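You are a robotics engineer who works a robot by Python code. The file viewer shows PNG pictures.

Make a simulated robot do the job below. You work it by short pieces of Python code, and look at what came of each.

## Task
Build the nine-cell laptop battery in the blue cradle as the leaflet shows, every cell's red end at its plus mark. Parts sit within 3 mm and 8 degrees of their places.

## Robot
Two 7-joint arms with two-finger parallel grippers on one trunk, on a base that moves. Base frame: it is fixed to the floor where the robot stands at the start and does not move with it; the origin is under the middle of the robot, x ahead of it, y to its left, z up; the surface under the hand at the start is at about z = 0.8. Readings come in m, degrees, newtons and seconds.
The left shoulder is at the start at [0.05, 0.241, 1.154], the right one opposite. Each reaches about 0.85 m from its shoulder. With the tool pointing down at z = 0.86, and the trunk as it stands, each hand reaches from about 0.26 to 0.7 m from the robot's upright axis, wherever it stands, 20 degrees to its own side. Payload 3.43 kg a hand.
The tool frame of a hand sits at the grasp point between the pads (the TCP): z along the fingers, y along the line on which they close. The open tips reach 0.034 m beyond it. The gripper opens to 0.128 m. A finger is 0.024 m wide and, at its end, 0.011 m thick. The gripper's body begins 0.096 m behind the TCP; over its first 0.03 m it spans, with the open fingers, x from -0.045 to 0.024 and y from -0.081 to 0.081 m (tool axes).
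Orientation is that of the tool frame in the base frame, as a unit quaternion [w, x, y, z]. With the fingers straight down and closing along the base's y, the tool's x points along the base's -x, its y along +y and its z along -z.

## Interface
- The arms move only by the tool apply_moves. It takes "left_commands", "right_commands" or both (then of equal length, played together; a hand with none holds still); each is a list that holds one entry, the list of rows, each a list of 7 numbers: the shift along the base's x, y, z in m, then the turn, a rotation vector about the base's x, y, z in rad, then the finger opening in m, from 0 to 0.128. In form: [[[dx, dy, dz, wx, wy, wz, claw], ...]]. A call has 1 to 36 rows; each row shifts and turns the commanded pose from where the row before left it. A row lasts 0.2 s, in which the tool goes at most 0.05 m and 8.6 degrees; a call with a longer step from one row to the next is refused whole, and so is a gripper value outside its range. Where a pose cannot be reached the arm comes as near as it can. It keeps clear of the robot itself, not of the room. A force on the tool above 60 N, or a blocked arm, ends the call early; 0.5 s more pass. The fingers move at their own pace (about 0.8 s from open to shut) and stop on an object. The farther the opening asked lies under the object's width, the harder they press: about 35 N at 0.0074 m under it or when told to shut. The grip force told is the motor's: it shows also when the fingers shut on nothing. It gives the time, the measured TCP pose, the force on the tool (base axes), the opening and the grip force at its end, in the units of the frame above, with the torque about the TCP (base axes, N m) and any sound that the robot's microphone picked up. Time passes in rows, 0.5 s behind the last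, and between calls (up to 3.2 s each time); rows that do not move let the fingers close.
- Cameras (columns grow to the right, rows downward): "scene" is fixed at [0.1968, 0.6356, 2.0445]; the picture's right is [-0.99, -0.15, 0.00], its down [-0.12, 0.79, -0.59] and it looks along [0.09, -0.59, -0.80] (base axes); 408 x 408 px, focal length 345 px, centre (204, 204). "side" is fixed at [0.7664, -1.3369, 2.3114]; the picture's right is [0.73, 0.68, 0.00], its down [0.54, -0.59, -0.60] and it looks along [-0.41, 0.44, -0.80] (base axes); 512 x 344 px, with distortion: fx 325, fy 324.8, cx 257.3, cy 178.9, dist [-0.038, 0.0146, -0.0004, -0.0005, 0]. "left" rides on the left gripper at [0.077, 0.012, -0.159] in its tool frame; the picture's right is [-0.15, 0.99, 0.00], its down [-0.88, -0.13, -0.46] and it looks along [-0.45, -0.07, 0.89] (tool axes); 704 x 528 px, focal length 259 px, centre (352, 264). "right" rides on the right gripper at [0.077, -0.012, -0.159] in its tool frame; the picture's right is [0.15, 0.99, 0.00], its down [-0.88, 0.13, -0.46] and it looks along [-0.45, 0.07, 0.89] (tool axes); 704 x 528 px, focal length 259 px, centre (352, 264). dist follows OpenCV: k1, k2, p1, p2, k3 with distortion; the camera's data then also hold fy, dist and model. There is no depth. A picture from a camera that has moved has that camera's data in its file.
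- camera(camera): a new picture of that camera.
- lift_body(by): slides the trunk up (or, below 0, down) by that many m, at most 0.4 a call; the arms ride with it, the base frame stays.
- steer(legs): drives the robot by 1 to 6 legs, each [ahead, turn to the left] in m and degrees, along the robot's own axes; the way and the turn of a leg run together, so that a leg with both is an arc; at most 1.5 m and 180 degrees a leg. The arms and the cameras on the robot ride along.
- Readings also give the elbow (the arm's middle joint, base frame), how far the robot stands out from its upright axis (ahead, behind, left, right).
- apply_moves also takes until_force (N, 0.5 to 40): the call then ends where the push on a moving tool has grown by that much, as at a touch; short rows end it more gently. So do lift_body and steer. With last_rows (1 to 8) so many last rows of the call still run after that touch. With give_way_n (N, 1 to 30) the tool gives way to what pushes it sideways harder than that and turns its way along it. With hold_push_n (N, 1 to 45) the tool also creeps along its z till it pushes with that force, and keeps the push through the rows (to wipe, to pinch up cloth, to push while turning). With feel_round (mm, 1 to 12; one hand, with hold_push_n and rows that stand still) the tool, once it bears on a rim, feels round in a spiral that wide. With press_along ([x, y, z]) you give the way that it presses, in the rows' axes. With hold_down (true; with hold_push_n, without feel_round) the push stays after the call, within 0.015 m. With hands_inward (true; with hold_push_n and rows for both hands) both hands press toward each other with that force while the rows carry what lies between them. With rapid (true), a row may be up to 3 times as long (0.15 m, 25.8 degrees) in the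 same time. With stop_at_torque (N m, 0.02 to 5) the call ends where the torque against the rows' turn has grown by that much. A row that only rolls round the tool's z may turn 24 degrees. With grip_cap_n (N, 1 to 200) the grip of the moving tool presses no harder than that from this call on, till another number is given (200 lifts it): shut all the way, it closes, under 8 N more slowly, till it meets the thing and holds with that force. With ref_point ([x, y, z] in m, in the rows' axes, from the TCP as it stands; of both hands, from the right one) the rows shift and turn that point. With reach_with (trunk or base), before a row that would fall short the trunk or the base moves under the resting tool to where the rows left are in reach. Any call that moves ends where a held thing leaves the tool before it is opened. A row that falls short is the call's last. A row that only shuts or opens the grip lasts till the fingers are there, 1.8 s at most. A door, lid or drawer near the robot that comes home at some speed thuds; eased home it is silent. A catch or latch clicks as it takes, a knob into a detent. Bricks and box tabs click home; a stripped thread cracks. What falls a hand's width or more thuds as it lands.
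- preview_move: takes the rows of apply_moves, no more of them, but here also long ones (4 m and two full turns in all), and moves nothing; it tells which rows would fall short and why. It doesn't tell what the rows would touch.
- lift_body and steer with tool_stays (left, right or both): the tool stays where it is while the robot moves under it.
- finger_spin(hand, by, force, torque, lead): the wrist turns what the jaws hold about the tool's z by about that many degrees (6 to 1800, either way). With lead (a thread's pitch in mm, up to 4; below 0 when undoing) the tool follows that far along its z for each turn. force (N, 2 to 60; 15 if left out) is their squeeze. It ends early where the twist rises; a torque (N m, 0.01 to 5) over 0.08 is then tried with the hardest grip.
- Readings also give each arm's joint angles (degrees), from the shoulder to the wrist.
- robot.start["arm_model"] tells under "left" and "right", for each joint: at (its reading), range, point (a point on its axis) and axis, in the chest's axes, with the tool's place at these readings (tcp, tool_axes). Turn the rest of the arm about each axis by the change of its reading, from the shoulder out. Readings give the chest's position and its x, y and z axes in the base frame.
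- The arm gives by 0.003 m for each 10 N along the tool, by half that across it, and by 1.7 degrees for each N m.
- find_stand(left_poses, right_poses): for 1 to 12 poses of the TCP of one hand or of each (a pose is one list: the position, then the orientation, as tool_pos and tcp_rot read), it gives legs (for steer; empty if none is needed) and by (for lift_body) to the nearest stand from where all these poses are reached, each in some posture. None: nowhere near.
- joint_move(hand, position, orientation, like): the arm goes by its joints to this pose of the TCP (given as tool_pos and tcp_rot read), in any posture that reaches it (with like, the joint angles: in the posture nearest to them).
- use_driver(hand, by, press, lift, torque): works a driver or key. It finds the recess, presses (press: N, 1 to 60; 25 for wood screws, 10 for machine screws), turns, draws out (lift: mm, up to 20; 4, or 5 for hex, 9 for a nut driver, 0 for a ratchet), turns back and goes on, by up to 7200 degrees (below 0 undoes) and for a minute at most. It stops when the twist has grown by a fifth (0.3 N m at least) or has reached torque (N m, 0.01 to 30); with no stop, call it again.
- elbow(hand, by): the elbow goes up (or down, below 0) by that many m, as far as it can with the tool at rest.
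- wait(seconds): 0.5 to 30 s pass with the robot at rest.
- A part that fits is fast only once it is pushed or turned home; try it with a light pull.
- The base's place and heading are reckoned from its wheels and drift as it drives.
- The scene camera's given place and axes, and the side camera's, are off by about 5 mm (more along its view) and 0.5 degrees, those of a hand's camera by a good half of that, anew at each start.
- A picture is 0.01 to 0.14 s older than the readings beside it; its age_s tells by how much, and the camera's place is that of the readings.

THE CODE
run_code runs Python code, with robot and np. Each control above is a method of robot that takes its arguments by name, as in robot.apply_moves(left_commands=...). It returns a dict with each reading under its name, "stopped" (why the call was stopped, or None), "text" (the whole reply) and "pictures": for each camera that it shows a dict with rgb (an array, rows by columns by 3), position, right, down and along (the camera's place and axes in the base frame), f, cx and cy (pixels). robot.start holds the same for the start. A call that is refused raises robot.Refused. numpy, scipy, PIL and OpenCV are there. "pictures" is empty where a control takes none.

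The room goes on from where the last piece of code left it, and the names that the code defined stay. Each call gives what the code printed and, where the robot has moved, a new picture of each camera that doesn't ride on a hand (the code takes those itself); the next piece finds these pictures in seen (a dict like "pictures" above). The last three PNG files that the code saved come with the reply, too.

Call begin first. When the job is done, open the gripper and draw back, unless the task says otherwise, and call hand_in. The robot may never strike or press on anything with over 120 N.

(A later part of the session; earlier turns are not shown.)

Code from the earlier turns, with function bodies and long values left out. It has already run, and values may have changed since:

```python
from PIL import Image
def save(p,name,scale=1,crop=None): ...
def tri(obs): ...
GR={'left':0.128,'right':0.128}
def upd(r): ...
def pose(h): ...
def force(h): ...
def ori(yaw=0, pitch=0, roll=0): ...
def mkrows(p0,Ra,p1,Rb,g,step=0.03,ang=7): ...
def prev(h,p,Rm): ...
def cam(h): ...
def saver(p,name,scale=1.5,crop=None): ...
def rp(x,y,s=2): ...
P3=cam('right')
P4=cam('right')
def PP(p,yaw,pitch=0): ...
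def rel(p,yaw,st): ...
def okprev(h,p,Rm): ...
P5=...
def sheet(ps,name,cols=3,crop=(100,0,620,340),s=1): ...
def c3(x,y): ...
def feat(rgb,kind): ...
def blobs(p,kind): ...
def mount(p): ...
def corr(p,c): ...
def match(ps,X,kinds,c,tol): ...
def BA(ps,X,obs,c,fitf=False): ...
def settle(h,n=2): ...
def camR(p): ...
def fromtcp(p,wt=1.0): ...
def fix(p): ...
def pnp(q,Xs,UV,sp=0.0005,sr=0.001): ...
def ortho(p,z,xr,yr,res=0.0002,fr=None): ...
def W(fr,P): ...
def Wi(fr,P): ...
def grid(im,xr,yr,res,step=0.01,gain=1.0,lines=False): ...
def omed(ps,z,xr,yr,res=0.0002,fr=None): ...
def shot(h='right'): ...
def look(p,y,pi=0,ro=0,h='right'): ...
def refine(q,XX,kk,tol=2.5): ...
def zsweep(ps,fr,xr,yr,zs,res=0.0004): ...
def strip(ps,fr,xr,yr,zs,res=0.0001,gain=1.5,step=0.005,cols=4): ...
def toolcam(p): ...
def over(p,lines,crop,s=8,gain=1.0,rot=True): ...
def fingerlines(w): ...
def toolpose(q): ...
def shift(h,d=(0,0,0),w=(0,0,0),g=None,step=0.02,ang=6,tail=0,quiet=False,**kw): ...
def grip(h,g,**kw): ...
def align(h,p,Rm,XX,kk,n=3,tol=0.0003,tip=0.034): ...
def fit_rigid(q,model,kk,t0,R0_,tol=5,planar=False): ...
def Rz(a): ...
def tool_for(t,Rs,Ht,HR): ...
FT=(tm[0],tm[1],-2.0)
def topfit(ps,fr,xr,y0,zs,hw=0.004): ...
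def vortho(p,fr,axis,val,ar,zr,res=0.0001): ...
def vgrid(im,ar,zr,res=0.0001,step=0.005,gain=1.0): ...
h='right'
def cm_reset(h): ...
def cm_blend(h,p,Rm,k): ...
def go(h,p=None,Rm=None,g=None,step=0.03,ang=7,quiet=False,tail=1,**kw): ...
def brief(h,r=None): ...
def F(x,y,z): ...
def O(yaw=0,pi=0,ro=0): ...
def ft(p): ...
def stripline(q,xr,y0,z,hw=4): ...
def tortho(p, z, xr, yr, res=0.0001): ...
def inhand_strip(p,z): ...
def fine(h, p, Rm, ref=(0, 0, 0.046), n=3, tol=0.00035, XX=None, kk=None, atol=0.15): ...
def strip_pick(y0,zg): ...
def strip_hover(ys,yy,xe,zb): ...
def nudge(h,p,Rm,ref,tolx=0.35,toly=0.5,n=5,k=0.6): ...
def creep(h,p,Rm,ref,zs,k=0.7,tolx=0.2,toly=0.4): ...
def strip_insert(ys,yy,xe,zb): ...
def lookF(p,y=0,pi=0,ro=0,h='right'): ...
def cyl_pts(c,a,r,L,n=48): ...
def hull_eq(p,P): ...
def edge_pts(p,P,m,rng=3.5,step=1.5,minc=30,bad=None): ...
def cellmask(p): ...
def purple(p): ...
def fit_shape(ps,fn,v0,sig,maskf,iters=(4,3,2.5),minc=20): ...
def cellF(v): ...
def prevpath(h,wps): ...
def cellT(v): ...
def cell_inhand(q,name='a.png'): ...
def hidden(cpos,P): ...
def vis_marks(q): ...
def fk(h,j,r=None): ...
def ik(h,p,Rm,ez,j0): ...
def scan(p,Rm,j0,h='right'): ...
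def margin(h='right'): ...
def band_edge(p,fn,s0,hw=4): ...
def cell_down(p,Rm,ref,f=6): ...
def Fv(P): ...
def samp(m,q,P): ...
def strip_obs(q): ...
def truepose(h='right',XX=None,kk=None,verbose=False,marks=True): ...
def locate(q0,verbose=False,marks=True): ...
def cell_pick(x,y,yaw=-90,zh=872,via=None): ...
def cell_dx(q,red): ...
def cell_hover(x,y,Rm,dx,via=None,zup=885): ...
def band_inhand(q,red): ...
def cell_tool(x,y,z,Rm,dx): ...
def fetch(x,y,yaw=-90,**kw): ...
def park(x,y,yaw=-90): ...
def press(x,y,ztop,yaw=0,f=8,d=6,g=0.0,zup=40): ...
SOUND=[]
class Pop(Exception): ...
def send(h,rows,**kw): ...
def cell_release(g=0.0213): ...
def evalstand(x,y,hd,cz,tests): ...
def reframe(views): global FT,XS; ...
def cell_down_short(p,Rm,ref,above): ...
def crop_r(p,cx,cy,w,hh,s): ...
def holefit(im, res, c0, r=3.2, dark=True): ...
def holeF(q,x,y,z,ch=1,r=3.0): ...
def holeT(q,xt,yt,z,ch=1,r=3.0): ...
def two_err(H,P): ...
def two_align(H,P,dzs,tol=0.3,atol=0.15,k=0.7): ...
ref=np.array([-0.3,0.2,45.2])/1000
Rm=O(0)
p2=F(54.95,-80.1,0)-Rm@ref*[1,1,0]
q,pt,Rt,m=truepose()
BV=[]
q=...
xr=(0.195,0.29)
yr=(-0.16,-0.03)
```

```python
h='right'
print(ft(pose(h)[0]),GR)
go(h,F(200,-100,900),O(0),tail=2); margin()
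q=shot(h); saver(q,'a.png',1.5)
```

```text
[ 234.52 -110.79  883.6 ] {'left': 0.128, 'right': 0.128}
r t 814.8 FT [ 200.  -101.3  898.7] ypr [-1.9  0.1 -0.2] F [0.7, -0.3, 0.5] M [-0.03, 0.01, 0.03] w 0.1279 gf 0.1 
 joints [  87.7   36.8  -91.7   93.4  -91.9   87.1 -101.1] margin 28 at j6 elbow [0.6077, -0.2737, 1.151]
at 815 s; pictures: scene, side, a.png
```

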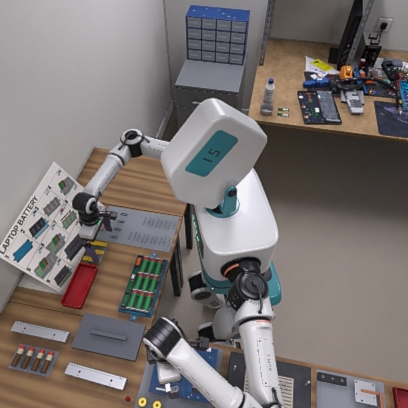

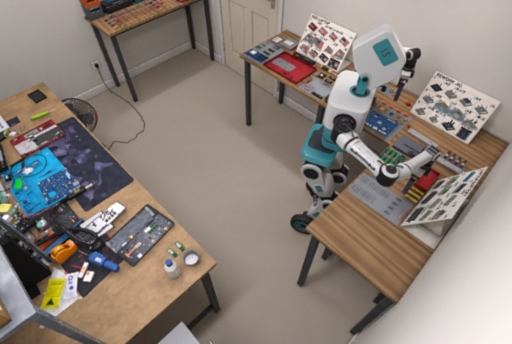

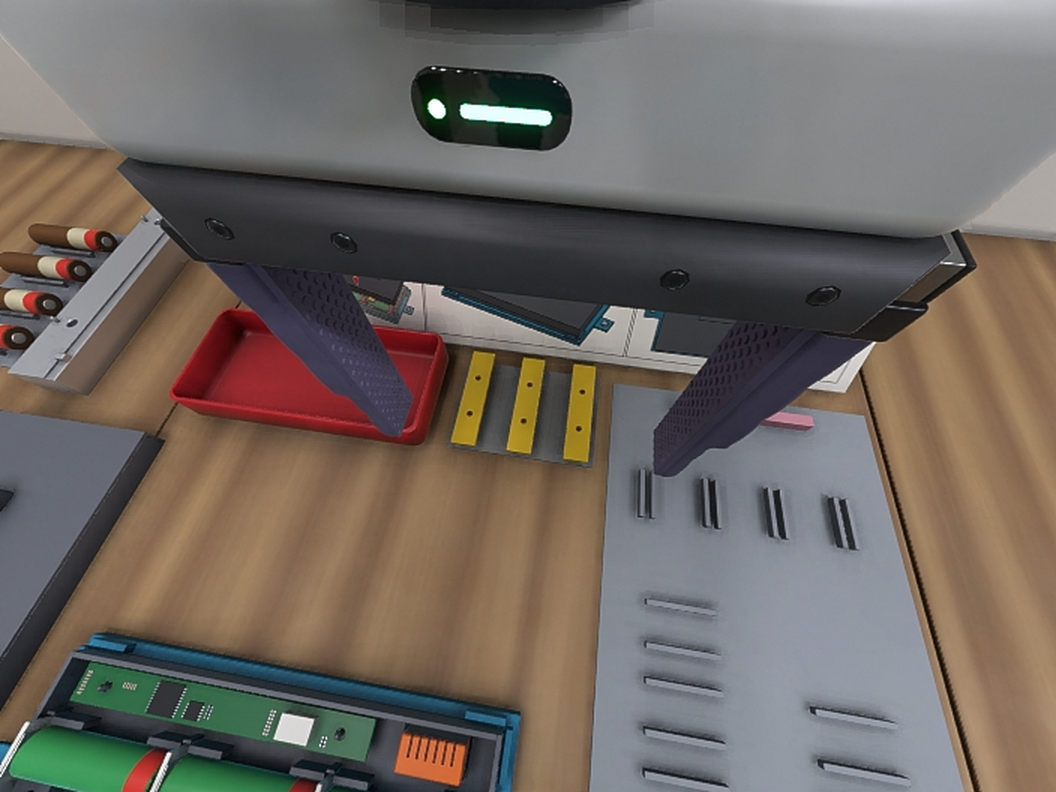

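```python
for nm in ['P1','P2','P3','P4','P5','BV','CF','CR','TV']:
    v=globals()[nm]; print(nm,type(v),len(v))
def first(v): return v if isinstance(v,dict) else v[0]
saver(first(P5),'a.png',1.5); saver(first(P4),'b.png',1.5); saver(first(P3),'c.png',1.5)
```

```text
P1 <class 'dict'> 11
P2 <class 'dict'> 11
P3 <class 'dict'> 11
P4 <class 'dict'> 11
P5 <class 'dict'> 11
BV <class 'list'> 5
CF <class 'list'> 23
CR <class 'list'> 6
TV <class 'list'> 10
at 815 s; pictures: a.png, b.png, c.png
```

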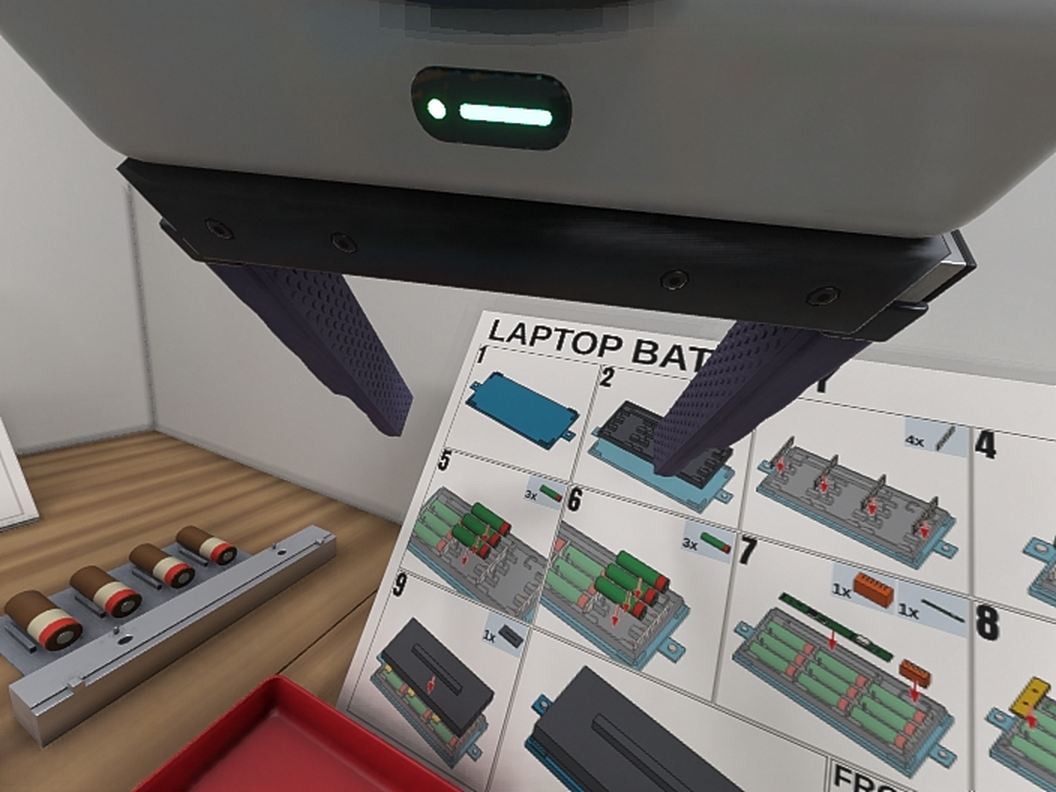

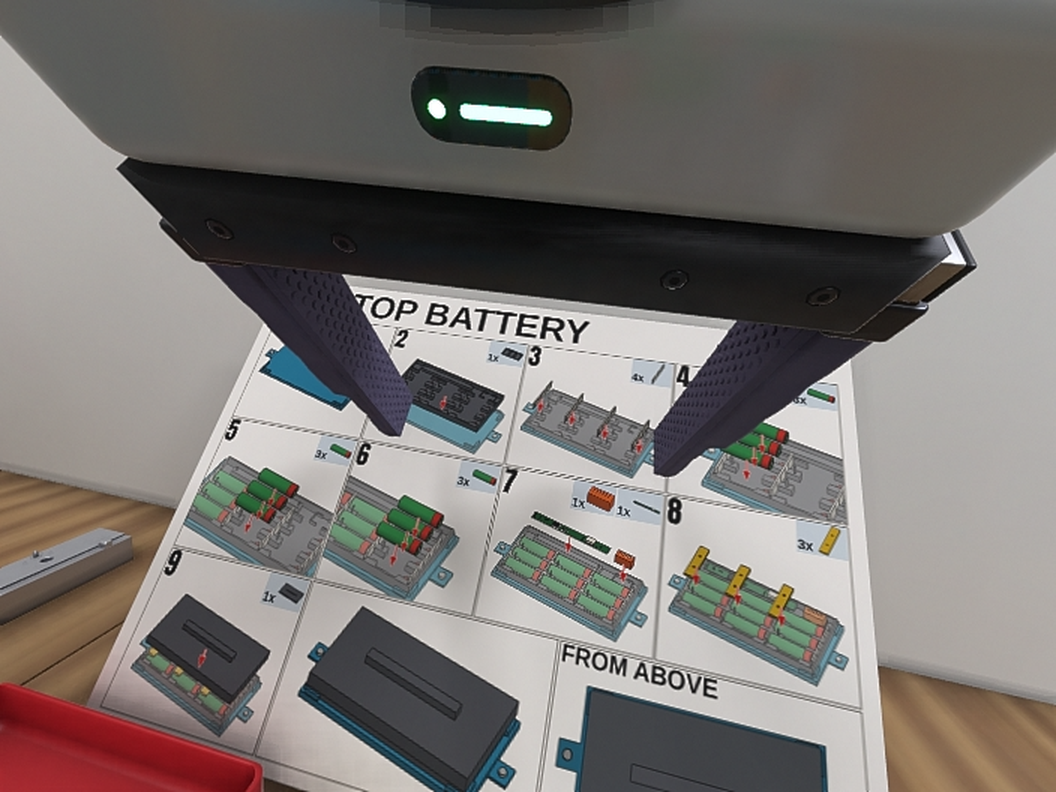

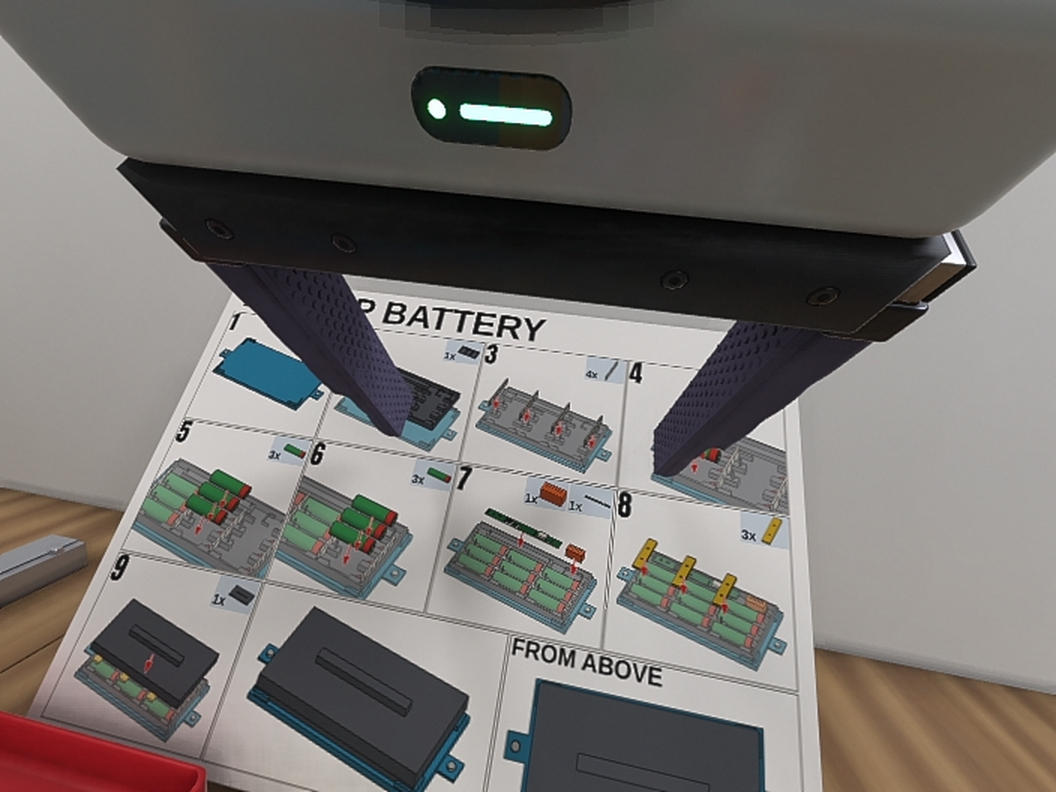

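```python
go(h,F(242,-93.8,885),O(0),g=0.06,tail=3); margin()
q=shot(h); saver(q,'a.png',1.5)
for y in (-56.9,-93.8,-130.8):
    print(y,[np.round(np.r_[holeF(q,x,y,816,ch=0)[0],holeF(q,x,y,816,ch=0)[1]],2) for x in (228,256)])
xr,yr=(0.19,0.29),(-0.16,-0.02)
save(grid(ortho(q,0.816,xr,yr,0.00015,FT),xr,yr,0.00015),'b.png')
xr,yr=(0.19,0.29),(-0.16,-0.02)
save(grid(omed(BV,0.816,xr,yr,0.00015,FT),xr,yr,0.00015),'c.png')
```

```text
r t 816.3 FT [239.8 -94.3 883.9] ypr [-1.9 -0.1  0. ] F [-0.2, -0.1, 0.4] M [-0.01, -0.02, 0.0] w 0.0861 gf 0.1 
 joints [  86.3   33.2  -91.9   82.1  -92.6   85.7 -108.6] margin 29 at j6 elbow [0.6104, -0.2529, 1.144]
-56.9 [array([227.64, -57.27,   3.9 ]), array([255.46, -57.29,   3.6 ])]
-93.8 [array([227.61, -94.17,   3.68]), array([255.61, -94.2 ,   3.67])]
-130.8 [array([ 227.68, -131.08,    3.69]), array([ 255.57, -131.12,    3.84])]
at 817 s; pictures: scene, side, a.png, b.png, c.png
```

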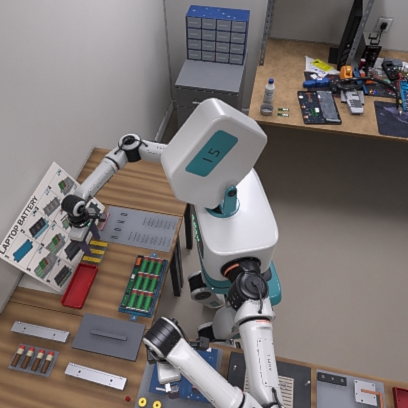

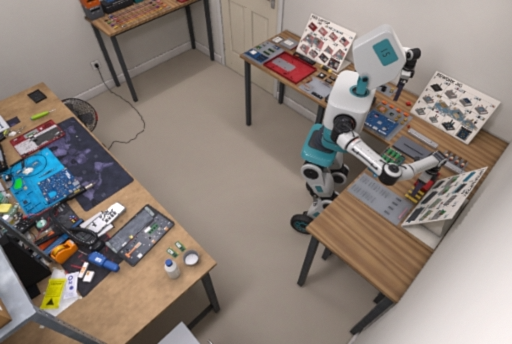

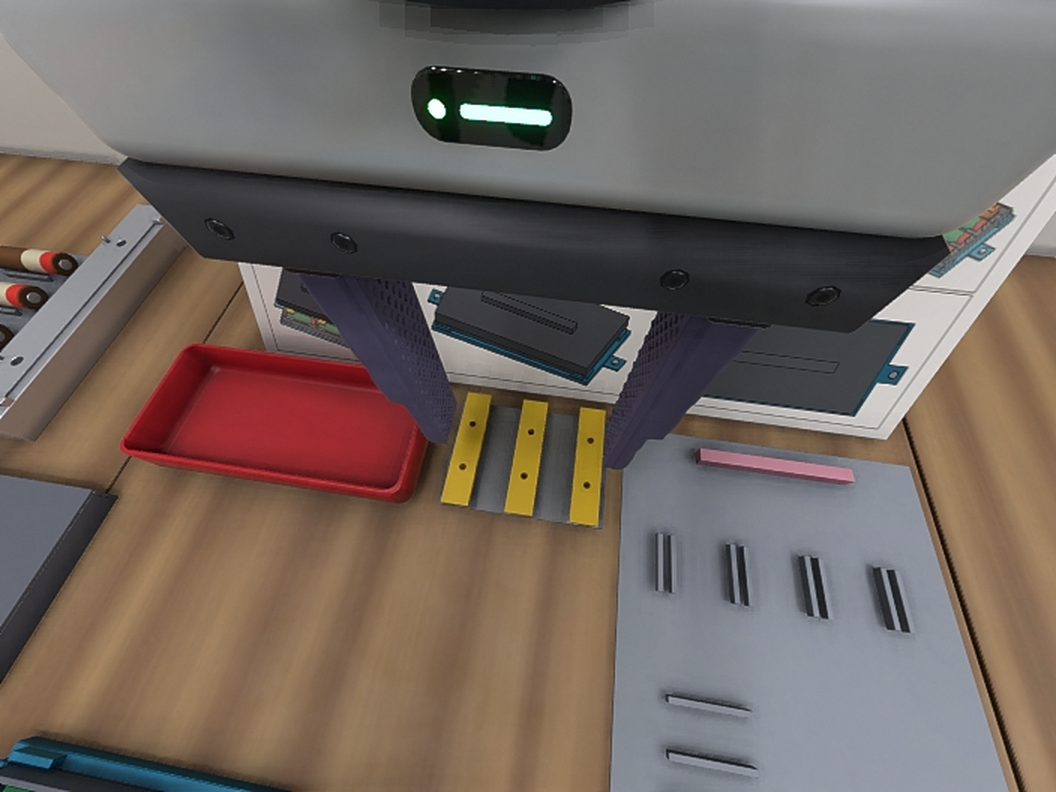

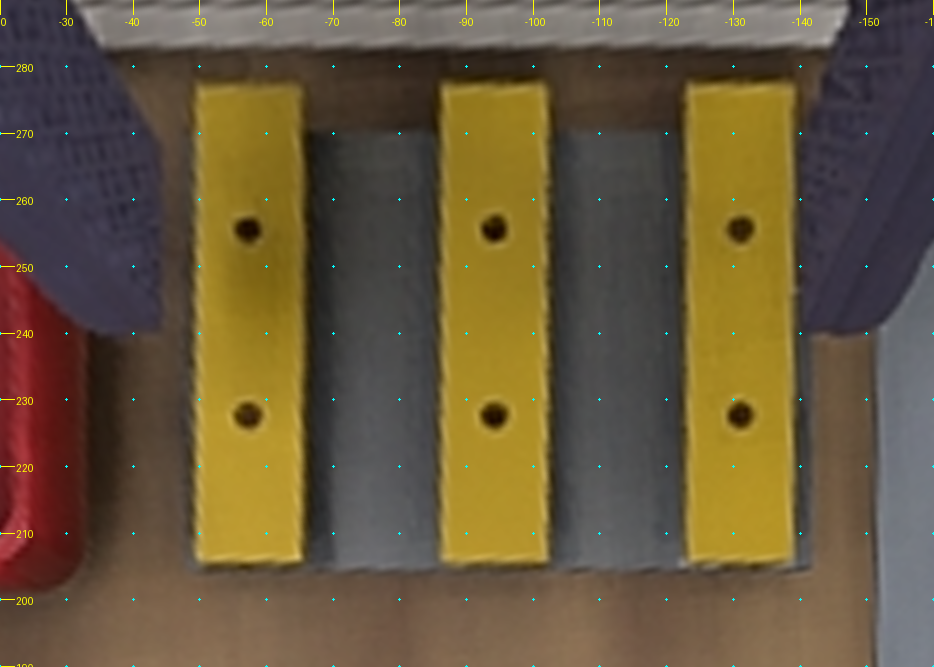

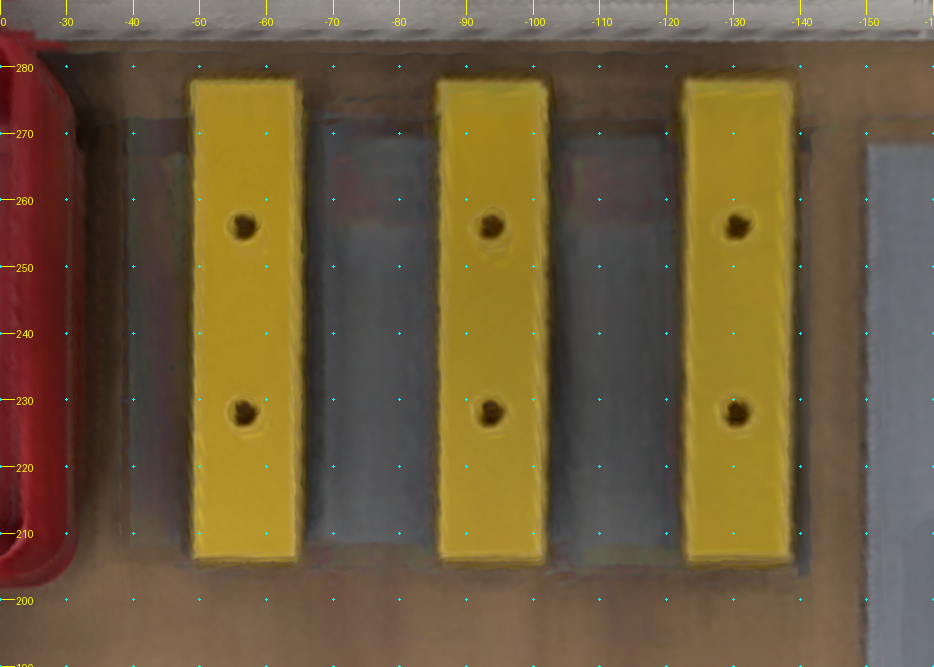

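```python
go(h,F(241.6,-131.1,870),O(0),g=0.0,tail=4)
grip(h,0.0)
go(h,F(241.6,-131.1,854),O(0),step=0.006,tail=2)
r=shift(h,[0,0,-0.008],step=0.0008,until_force=2.0)
q=shot(h); pt,Rt=toolpose(q); print(ft(pt),'tips',pt[2]*1000-33.6)
saver(q,'a.png',3,crop=(230,150,480,330))
shift(h,[0,0,0.012],step=0.006,tail=1)
```

```text
r t 818.5 FT [ 241.9 -131.4  870.1] ypr [-2.1  0.1 -0. ] F [-0.9, 0.0, -0.5] M [-0.02, -0.03, -0.02] w 0.0098 gf 0.2 
r t 819.4 FT [ 241.9 -131.4  870.2] ypr [-2.1  0.1  0.1] F [0.0, 0.2, -0.1] M [0.0, -0.01, 0.01] w 0.0 gf 19.1 
r t 820.5 FT [ 241.  -130.3  853.6] ypr [-2.1  0.1 -0. ] F [0.0, 0.7, -0.9] M [-0.01, -0.04, 0.04] w 0.0 gf 19.2 
r t 822.9 FT [ 241.6 -132.1  849.4] ypr [-2.1  0.1 -0. ] F [-0.2, -0.5, 0.3] M [0.02, -0.02, 0.02] w 0.0 gf 19.1 STOP stopped in row 9 (right hand): the force on the tool changed by as much as was asked; the 
[ 241.22 -132.14  849.6 ] tips 815.9998945220857
r t 823.7 FT [ 240.9 -131.1  861.1] ypr [-2.1  0.1  0.1] F [1.0, 0.1, -0.1] M [-0.01, -0.03, -0.03] w 0.0 gf 18.3
at 824 s; pictures: scene, side, a.png
```

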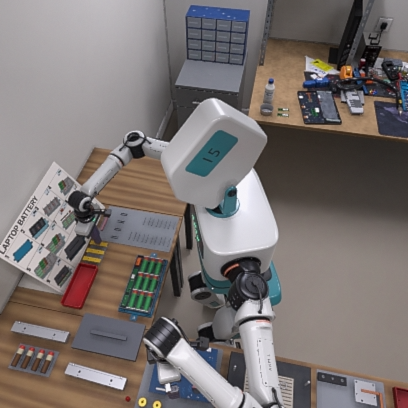

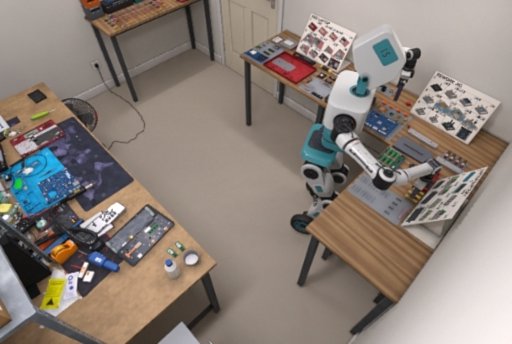

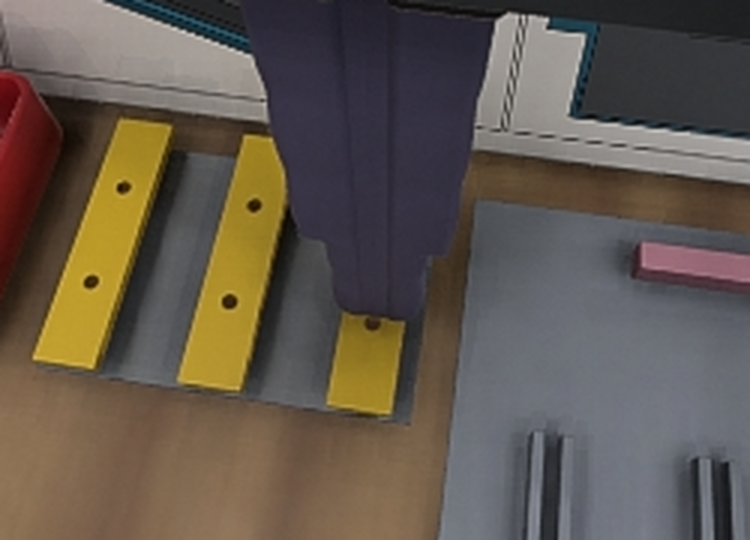

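```python
xr,yr=(0.195,0.285),(-0.11,-0.01)
save(grid(ortho(q,0.816,xr,yr,0.0001,FT),xr,yr,0.0001),'b.png')
# side face profile of left bar at y=-65.3
zs=np.arange(820,806,-0.25); xs=np.arange(215,270,1.0)
for y0 in (-65.3,-102.2):
    P=np.stack(np.broadcast_arrays(xs[None,:25],y0,zs[:,None]),-1)
    v=samp(q['rgb'][...,0].astype(float)-q['rgb'][...,2],q,P).mean(1); print(y0,np.c_[zs,np.round(v)][::2].T)
for z in (820,824,828):
    save(grid(omed(BV+[q],z/1000,(0.19,0.29),(-0.07,0.03),0.00025,FT),(0.19,0.29),(-0.07,0.03),0.00025),'t%d.png'%z)
im=np.hstack([np.array(Image.open('t%d.png'%z)) for z in (820,824,828)]); save(im,'c.png')
save(grid(ortho(q,0.816,xr,yr,0.0001,FT),xr,yr,0.0001),'b.png')
```

```text
-65.3 [[820.  819.5 819.  818.5 818.  817.5 817.  816.5 816.  815.5 815.  814.5 814.  813.5 813.  812.5 812.  811.5 811.  810.5 810.  809.5 809.  808.5
  808.  807.5 807.  806.5]
 [143.  141.  139.  136.  132.  127.  121.  114.  107.   98.   90.   81.   71.   62.   53.   44.   35.   28.   21.   15.   11.    7.    4.    2.
    1.   -0.   -1.   -1. ]]
-102.2 [[820.  819.5 819.  818.5 818.  817.5 817.  816.5 816.  815.5 815.  814.5 814.  813.5 813.  812.5 812.  811.5 811.  810.5 810.  809.5 809.  808.5
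  808.  807.5 807.  806.5]
 [116.  114.  111.  108.  105.  101.   97.   92.   87.   82.   77.   72.   67.   61.   56.   51.   46.   41.   36.   31.   27.   24.   20.   17.
   14.   12.   10.    8. ]]
at 824 s; pictures: t828.png, c.png, b.png
```

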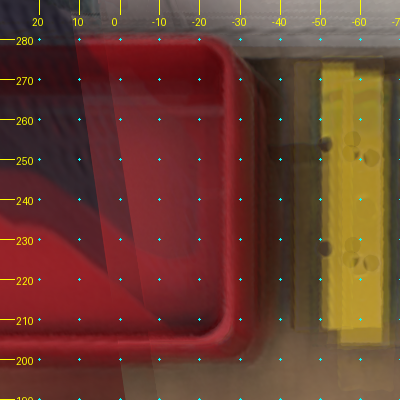

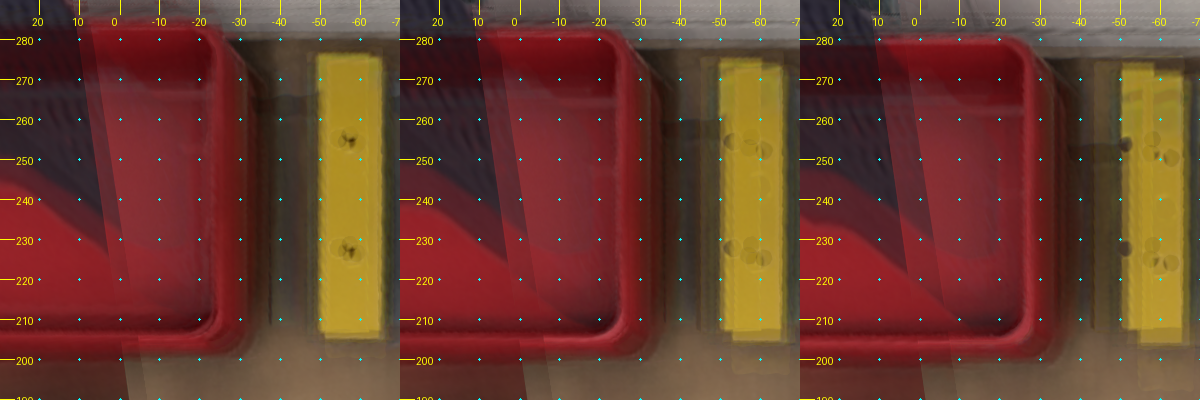

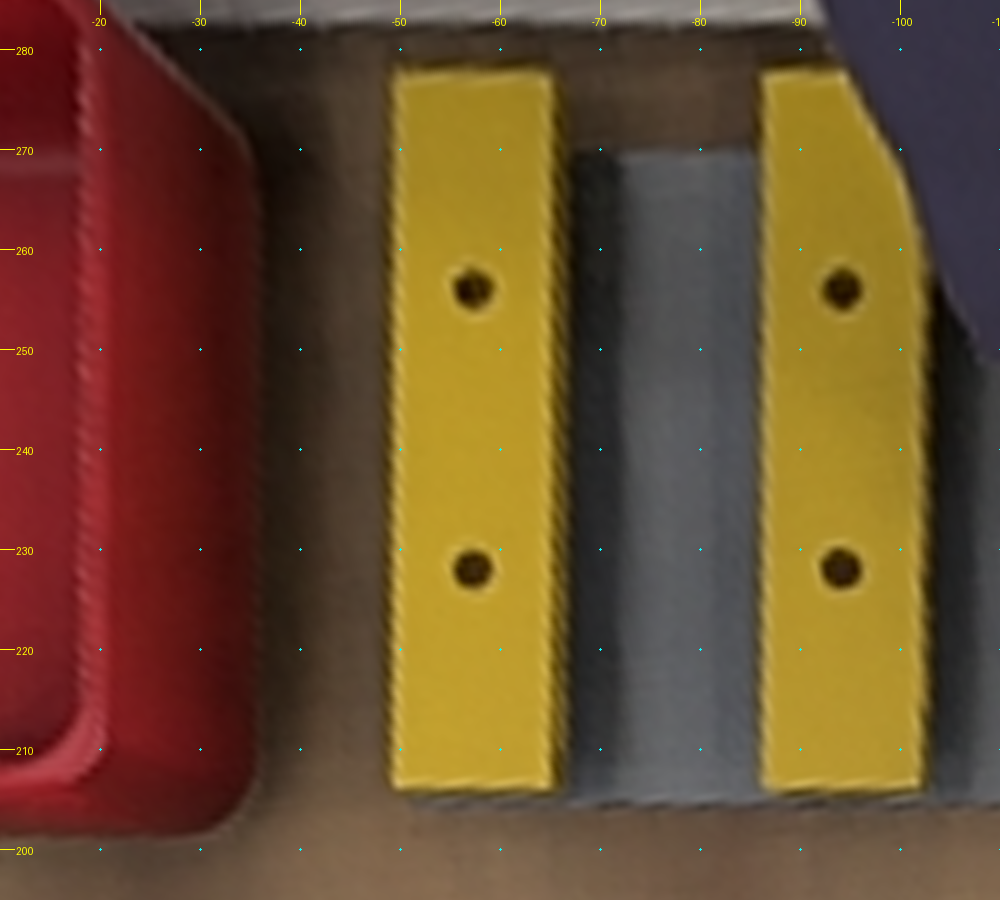

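```python
def pickbar(y,x=241.6,zt=812.7):
    go(h,F(x,y-0.2,868),O(0),g=0.024,tail=3,quiet=True); grip(h,0.024)
    go(h,F(x,y-0.2,854),O(0),step=0.005,tail=2,quiet=True)
    for i in range(3):
        q=shot(h); pt,Rt=toolpose(q); c1=holeF(q,x-14,y,816,ch=0)[0]; c2=holeF(q,x+14,y,816,ch=0)[0]
        tip=ft(pt+Rt@np.array([0,0.0002,0.0336])); e=(c1+c2)/2-tip[:2]; print('holes',np.round(c1,2),np.round(c2,2),'tip',np.round(tip,2),'e',np.round(e,2))
        dz=[min(0,(zt+3)-tip[2]),zt-tip[2],zt-tip[2]][i]
        if i==2 and abs(dz)<0.3: break
        d=np.r_[np.where(np.abs(e)>0.4,e*0.7,0) if i<2 else [0,0],dz]
        r=shift(h,Rz(FT[2])@d/1000,step=0.002,tail=2,blend=0)
    q=shot(h); pt,Rt=toolpose(q); print('tips',ft(pt+Rt@np.array([0,0.0002,0.0336])))
    return q
q=pickbar(-131.1); saver(q,'a.png',3,crop=(230,150,480,330))
```

```text
r t 825.3 FT [ 243.2 -131.7  867.4] ypr [-2.1  0.1  0.1] F [-0.3, 0.7, 1.8] M [0.01, 0.02, -0.02] w 0.0239 gf 0.0 
holes [ 227.59 -131.36] [ 255.45 -131.41] tip [ 240.81 -132.47  820.22] e [0.71 1.08]
r t 827.5 FT [ 241.8 -131.1  849.9] ypr [-2.1  0.1 -0. ] F [-0.6, -0.1, -0.4] M [0.0, -0.04, 0.01] w 0.0239 gf 0.0 
holes [ 228.1  -130.81] [ 255.9  -130.81] tip [ 242.01 -130.91  816.27] e [-0.01  0.1 ]
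r t 828.4 FT [ 243.  -130.7  845.4] ypr [-2.1  0.1 -0. ] F [0.5, 0.2, -0.5] M [-0.01, -0.02, 0.03] w 0.0239 gf 0.1 
holes [ 228.47 -130.37] [ 255.96 -130.35] tip [ 242.88 -131.08  811.99] e [-0.66  0.72]
r t 829.1 FT [ 243.  -130.6  845.6] ypr [-2.1  0.1  0.1] F [0.2, -0.1, 0.3] M [-0.01, -0.01, 0.01] w 0.0239 gf 0.0 
tips [ 242.89 -130.91  812.15]
at 829 s; pictures: scene, side, a.png
```

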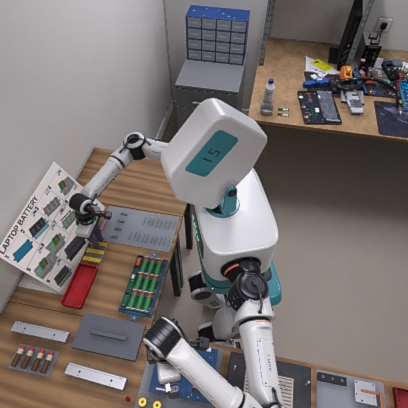

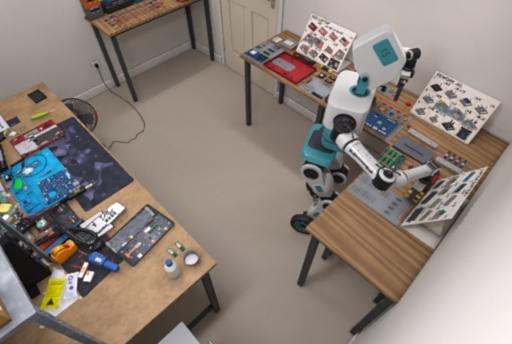

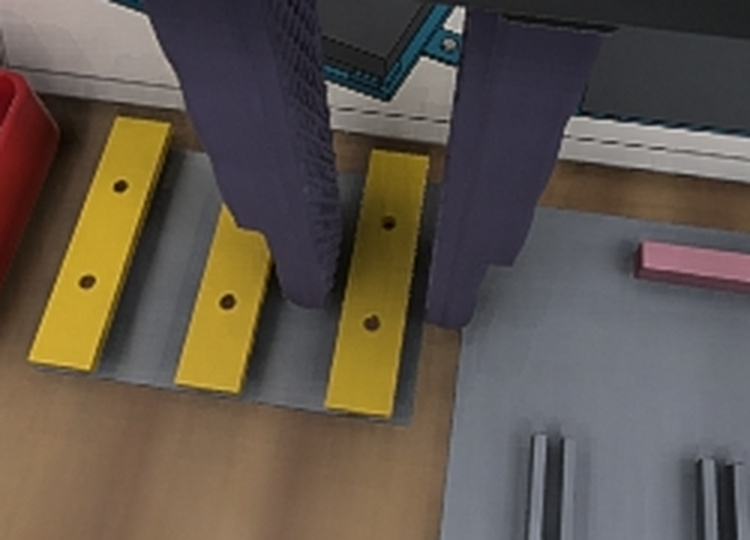

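```python
shift(h,[0,0,0.0006],tail=2,blend=0)
grip(h,0.0,grip_cap_n=20)
q=shot(h); pt,Rt=toolpose(q); tipz=pt[2]*1000-33.6; zb=(pt[2]*1000-816); print('tips',tipz,'bar top tool z',zb)
shift(h,[0,0,0.012],step=0.004); shift(h,[-0.01,0,0.03],step=0.01,tail=2)
def barH(q,zb):
    H=[]
    for xt in (14.5,-13.5):
        c_,d=holeT(q,xt,0.2,zb,ch=0); H.append([c_[0],c_[1],zb]); print(' hole',np.round(c_,2),'d %.2f'%d)
    H=np.array(H); print(' spacing %.2f'%np.linalg.norm(H[0]-H[1])); return H
q=shot(h); H=barH(q,zb)
xr,yr=(-0.045,0.045),(-0.03,0.03)
save(grid(tortho(q,zb/1000,xr,yr,0.0001),xr,yr,0.0001),'b.png'); saver(q,'a.png',3,crop=(230,150,480,330))
```

```text
r t 829.8 FT [ 243.1 -130.6  845.6] ypr [-2.1  0.1  0.1] F [0.1, -0.4, 0.0] M [-0.01, 0.01, -0.02] w 0.0239 gf 0.1 
r t 831.8 FT [ 242.9 -130.2  845.9] ypr [-2.1  0.1 -0. ] F [-0.2, 0.3, -0.3] M [0.01, 0.01, -0.01] w 0.0148 gf 19.2 
tips 812.6219455748219 bar top tool z 30.221945574821916
r t 832.7 FT [ 241.2 -130.8  859.1] ypr [-2.1  0.1 -0. ] F [0.0, -0.2, 1.0] M [0.01, 0.0, 0.03] w 0.0148 gf 19.5 
r t 834.0 FT [ 231.4 -130.8  888.2] ypr [-2.1  0.1 -0. ] F [-0.1, 0.6, 0.5] M [0.0, -0.01, 0.01] w 0.0148 gf 19.8 
 hole [13.86  0.34] d 3.32
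 hole [-14.45   0.39] d 2.56
 spacing 28.30
at 834 s; pictures: scene, side, b.png, a.png
```

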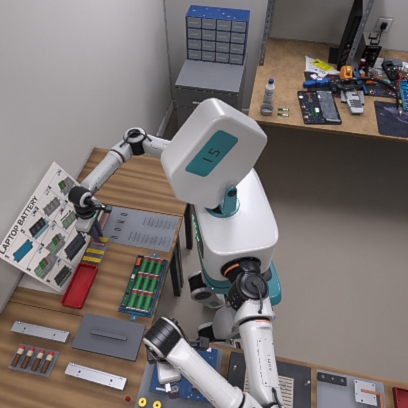

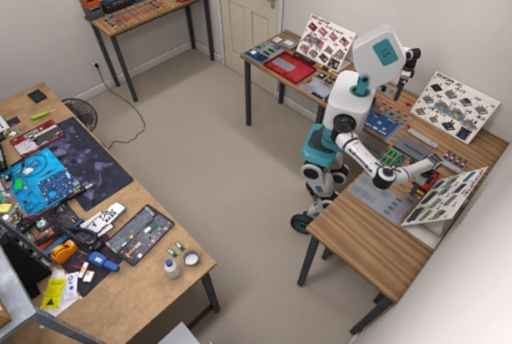

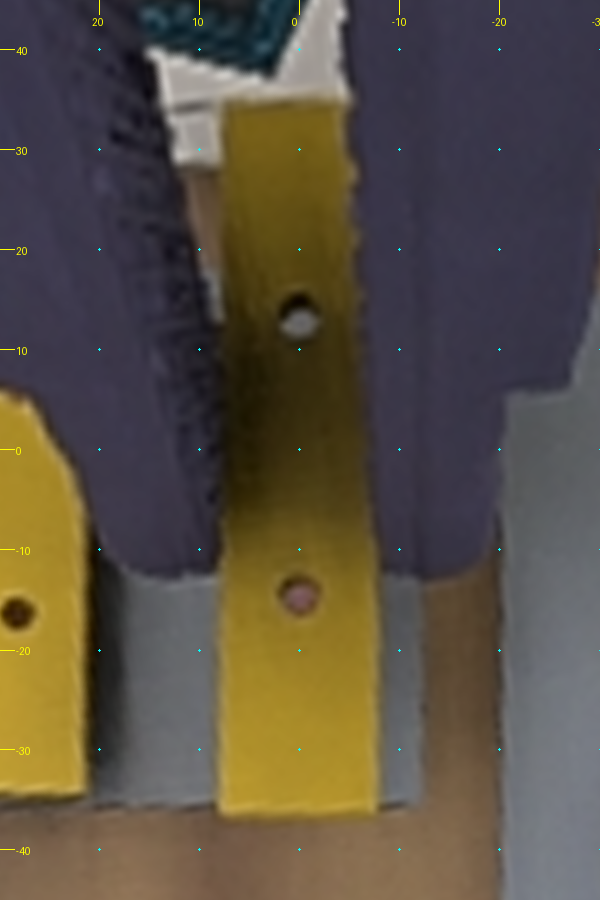

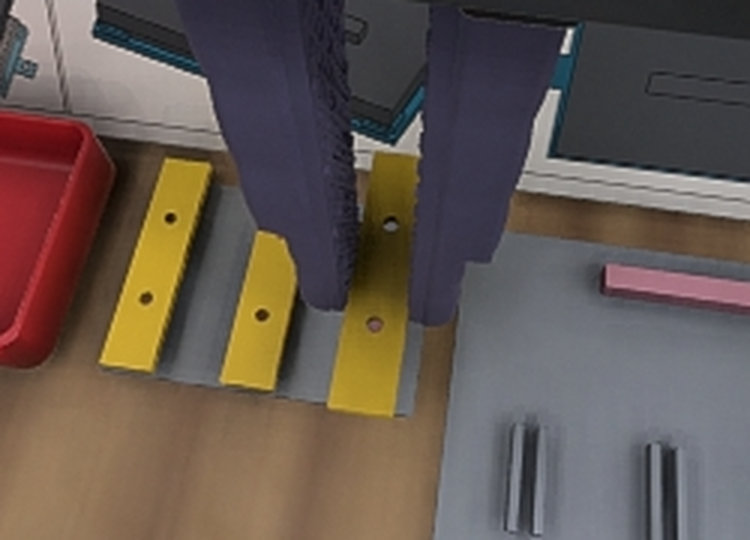

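```python
def holeY(q,xt,yt,z,r=3.2):
    im=tortho(q,z/1000,((-xt-6)/1000,(-xt+6)/1000),((yt-6)/1000,(yt+6)/1000))[:120,:120].astype(float)
    Y=(im[...,0]+im[...,1])/2-im[...,2]
    yy,xx=np.mgrid[:120,:120]; rr=np.hypot(yy-59.5,xx-59.5)*0.1; m=(rr>3.6)&(rr<5)
    A=np.stack([np.ones_like(yy),yy,xx,yy*yy,xx*yy],-1).astype(float); co=np.linalg.lstsq(A[m],Y[m],rcond=None)[0]
    c_,d=holefit(Y/(A@co),0.1,(-xt,yt),r); return np.array([-c_[0],c_[1]]),d
def barH(q,zb):
    H=[]
    for xt in (14.5,-13.5):
        c_,d=holeY(q,xt,0.2,zb); H.append([c_[0],c_[1],zb]); print(' hole',np.round(c_,2),'d %.2f'%d)
    H=np.array(H); print(' spacing %.2f'%np.linalg.norm(H[0]-H[1])); return H
H=barH(q,zb)
go(h,F(120,-60,905),O(0),quiet=True); go(h,F(0.7,-46.3,888),O(0),tail=2); margin()
q=shot(h); H=barH(q,zb)
q,pt,Rt,m=truepose(); print(ft(pt),m)
saver(q,'a.png',3,crop=(200,100,520,330))
xr,yr=(-0.045,0.045),(-0.03,0.03)
save(grid(tortho(q,zb/1000,xr,yr,0.0001),xr,yr,0.0001),'b.png')
```

```text
hole [14.66  0.11] d 3.71
 hole [-13.03   0.05] d 4.06
 spacing 27.69
r t 837.1 FT [  1.1 -48.2 887.7] ypr [-2.1  0.1 -0. ] F [0.3, -0.1, -0.2] M [0.02, -0.01, 0.0] w 0.0148 gf 19.1 
 joints [ 85.8  23.5 -92.9 119.6 -95.6  87.8 -61.4] margin 24 at j4 elbow [0.6162, -0.2008, 1.1381]
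 hole [14.35  0.17] d 3.79
 hole [-13.25   0.07] d 3.98
 spacing 27.60
[  1.16 -47.13 887.82] (0, 25)
at 837 s; pictures: scene, side, a.png, b.png
```

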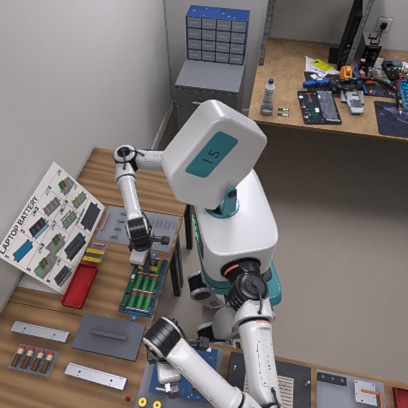

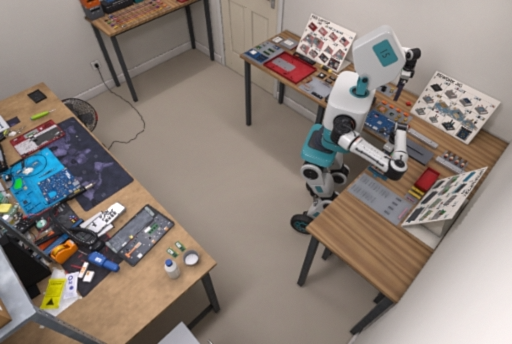

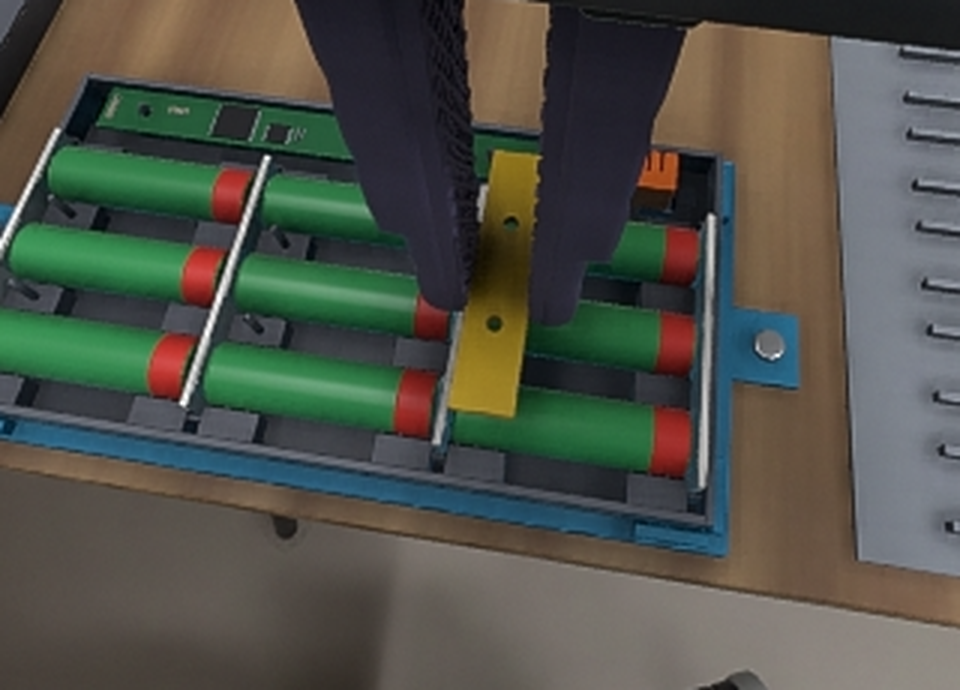

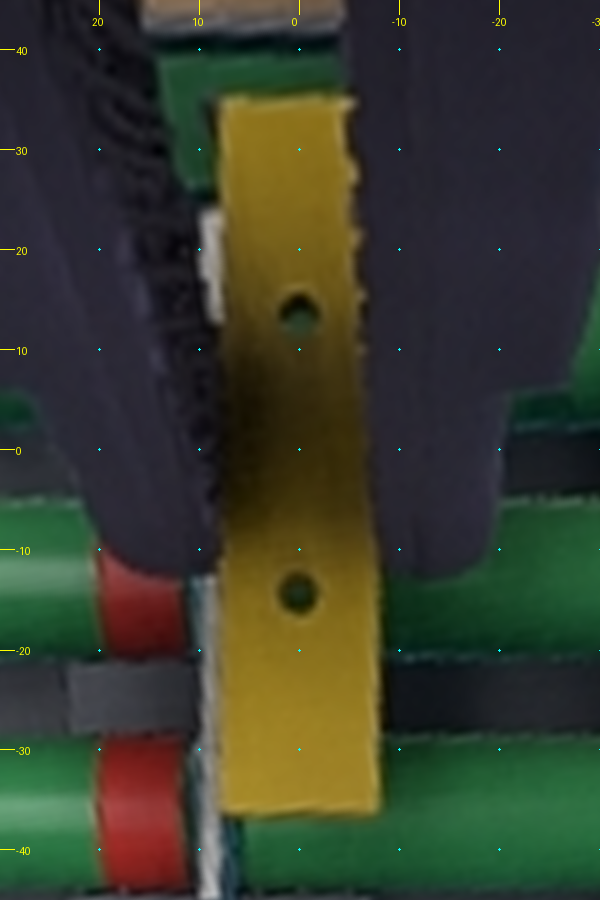

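```python
Hm=np.array([[14.5,0.14,zb],[-13.2,0.06,zb]])/1000
PP=np.array([[-14,-46.25],[14,-46.25]])
q,e=two_align(Hm,PP,[-8,-5,-3,0,0,0])
saver(q,'a.png',4,crop=(260,150,440,300))
```

```text
z [857.6 857.6] err [-0.61  0.71] [-0.31  0.8 ] yaw 0.19 (0, 25) F [ 0.3 -0.1 -0.2]
  z [850. 850.] err [ 0.03 -0.32] [ 0.33 -0.21] yaw 0.23 (0, 23) F [ 0.2 -0.4  0.6]
  z [845.2 845.2] err [-0.11 -0.18] [ 0.19 -0.33] yaw -0.31 (0, 23) F [-0.1  1.   0.5]
  z [842.1 842.1] err [1.09 0.08] [ 1.39 -0.07] yaw -0.31 (0, 21) F [ 0.1 -0.7 -0.3]
  z [842.1 842. ] err [-0.54  0.33] [-0.24  0.42] yaw 0.19 (0, 23) F [-0.1 -1.   0. ]
  z [842. 842.] err [-0.56  0.29] [-0.26  0.37] yaw 0.17 (0, 21) F [ 0.5 -0.5  0.1]
  z [842.1 842. ] err [-0.55  0.28] [-0.25  0.36] yaw 0.17 (0, 21) F [-0.5  0.3  0.7]
at 842 s; pictures: scene, side, a.png
```

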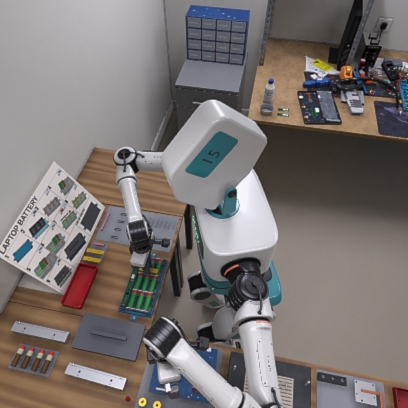

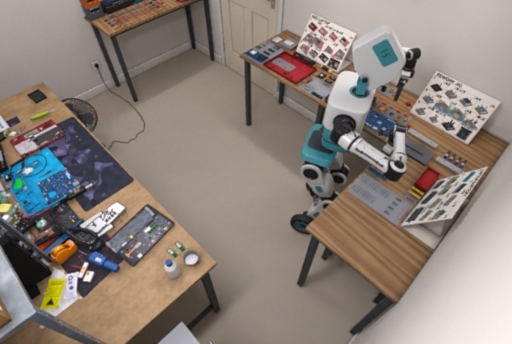

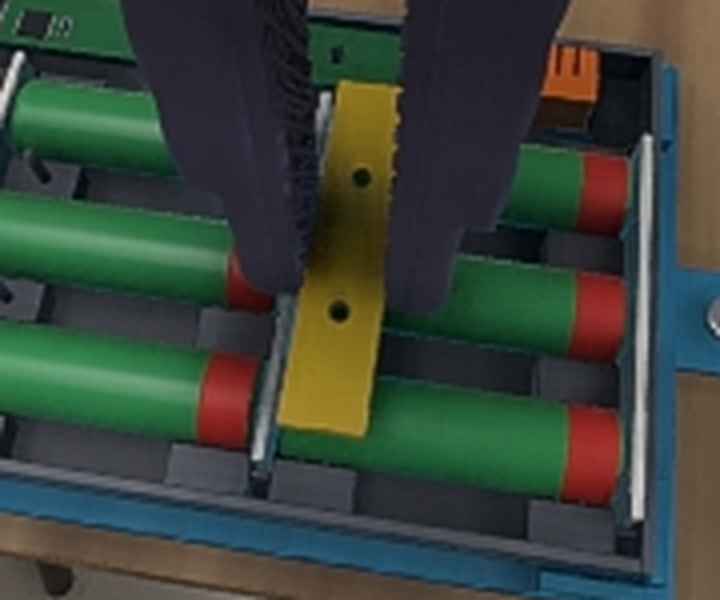

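```python
r=shift(h,[0,0,-0.0025],step=0.0008,tail=1,blend=0,until_force=4); two_err(Hm,PP)
if not r['stopped']:
    r=shift(h,[0,0,-0.003],step=0.0006,tail=1,blend=0,until_force=4); q=two_err(Hm,PP)[0]
saver(q,'a.png',4,crop=(260,150,440,300))
```

```text
r t 843.1 FT [  0.3 -46.  870.1] ypr [-2.1  0.2 -0. ] F [0.3, 0.3, -0.1] M [0.02, 0.0, 0.03] w 0.0148 gf 19.7 
  z [839.6 839.6] err [ 0.26 -0.42] [ 0.56 -0.33] yaw 0.19 (0, 21) F [ 0.3  0.3 -0.1]
r t 844.7 FT [  1.  -46.  866.6] ypr [-2.1  0.1 -0. ] F [0.2, -0.2, 0.1] M [0.04, -0.03, 0.0] w 0.0148 gf 19.8 
  z [836.5 836.5] err [-0.02  0.39] [0.28 0.48] yaw 0.19 (0, 21) F [ 0.2 -0.2  0.1]
at 845 s; pictures: scene, side, a.png
```

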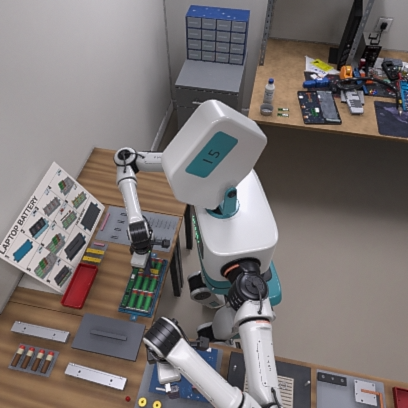

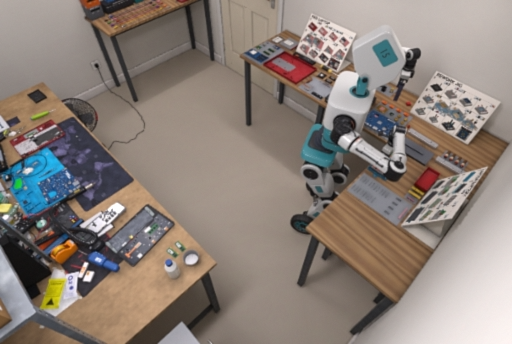

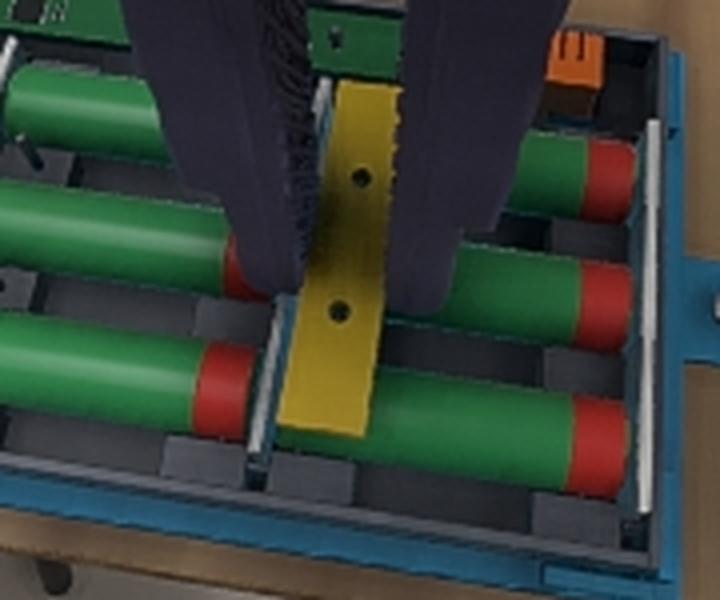

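```python
r=shift(h,[0,0,-0.006],step=0.0006,tail=1,blend=0,until_force=7); q=two_err(Hm,PP)[0]; print(SOUND[-2:])
saver(q,'a.png',4,crop=(260,150,440,300))
```

```text
r t 847.5 FT [  1.1 -45.  863.5] ypr [-2.1  0.1 -0. ] F [0.8, 0.5, 1.8] M [0.03, -0.03, -0.02] w 0.0148 gf 19.6 STOP stopped in row 11 (right hand): the force on the tool changed by as much as was asked; the
  z [834.2 834.1] err [-0.08 -0.19] [ 0.22 -0.1 ] yaw 0.19 (0, 25) F [0.8 0.5 1.8]
[(759.6, 'heard: snap'), (796.1, 'heard: snap')]
at 847 s; pictures: scene, side, a.png
```

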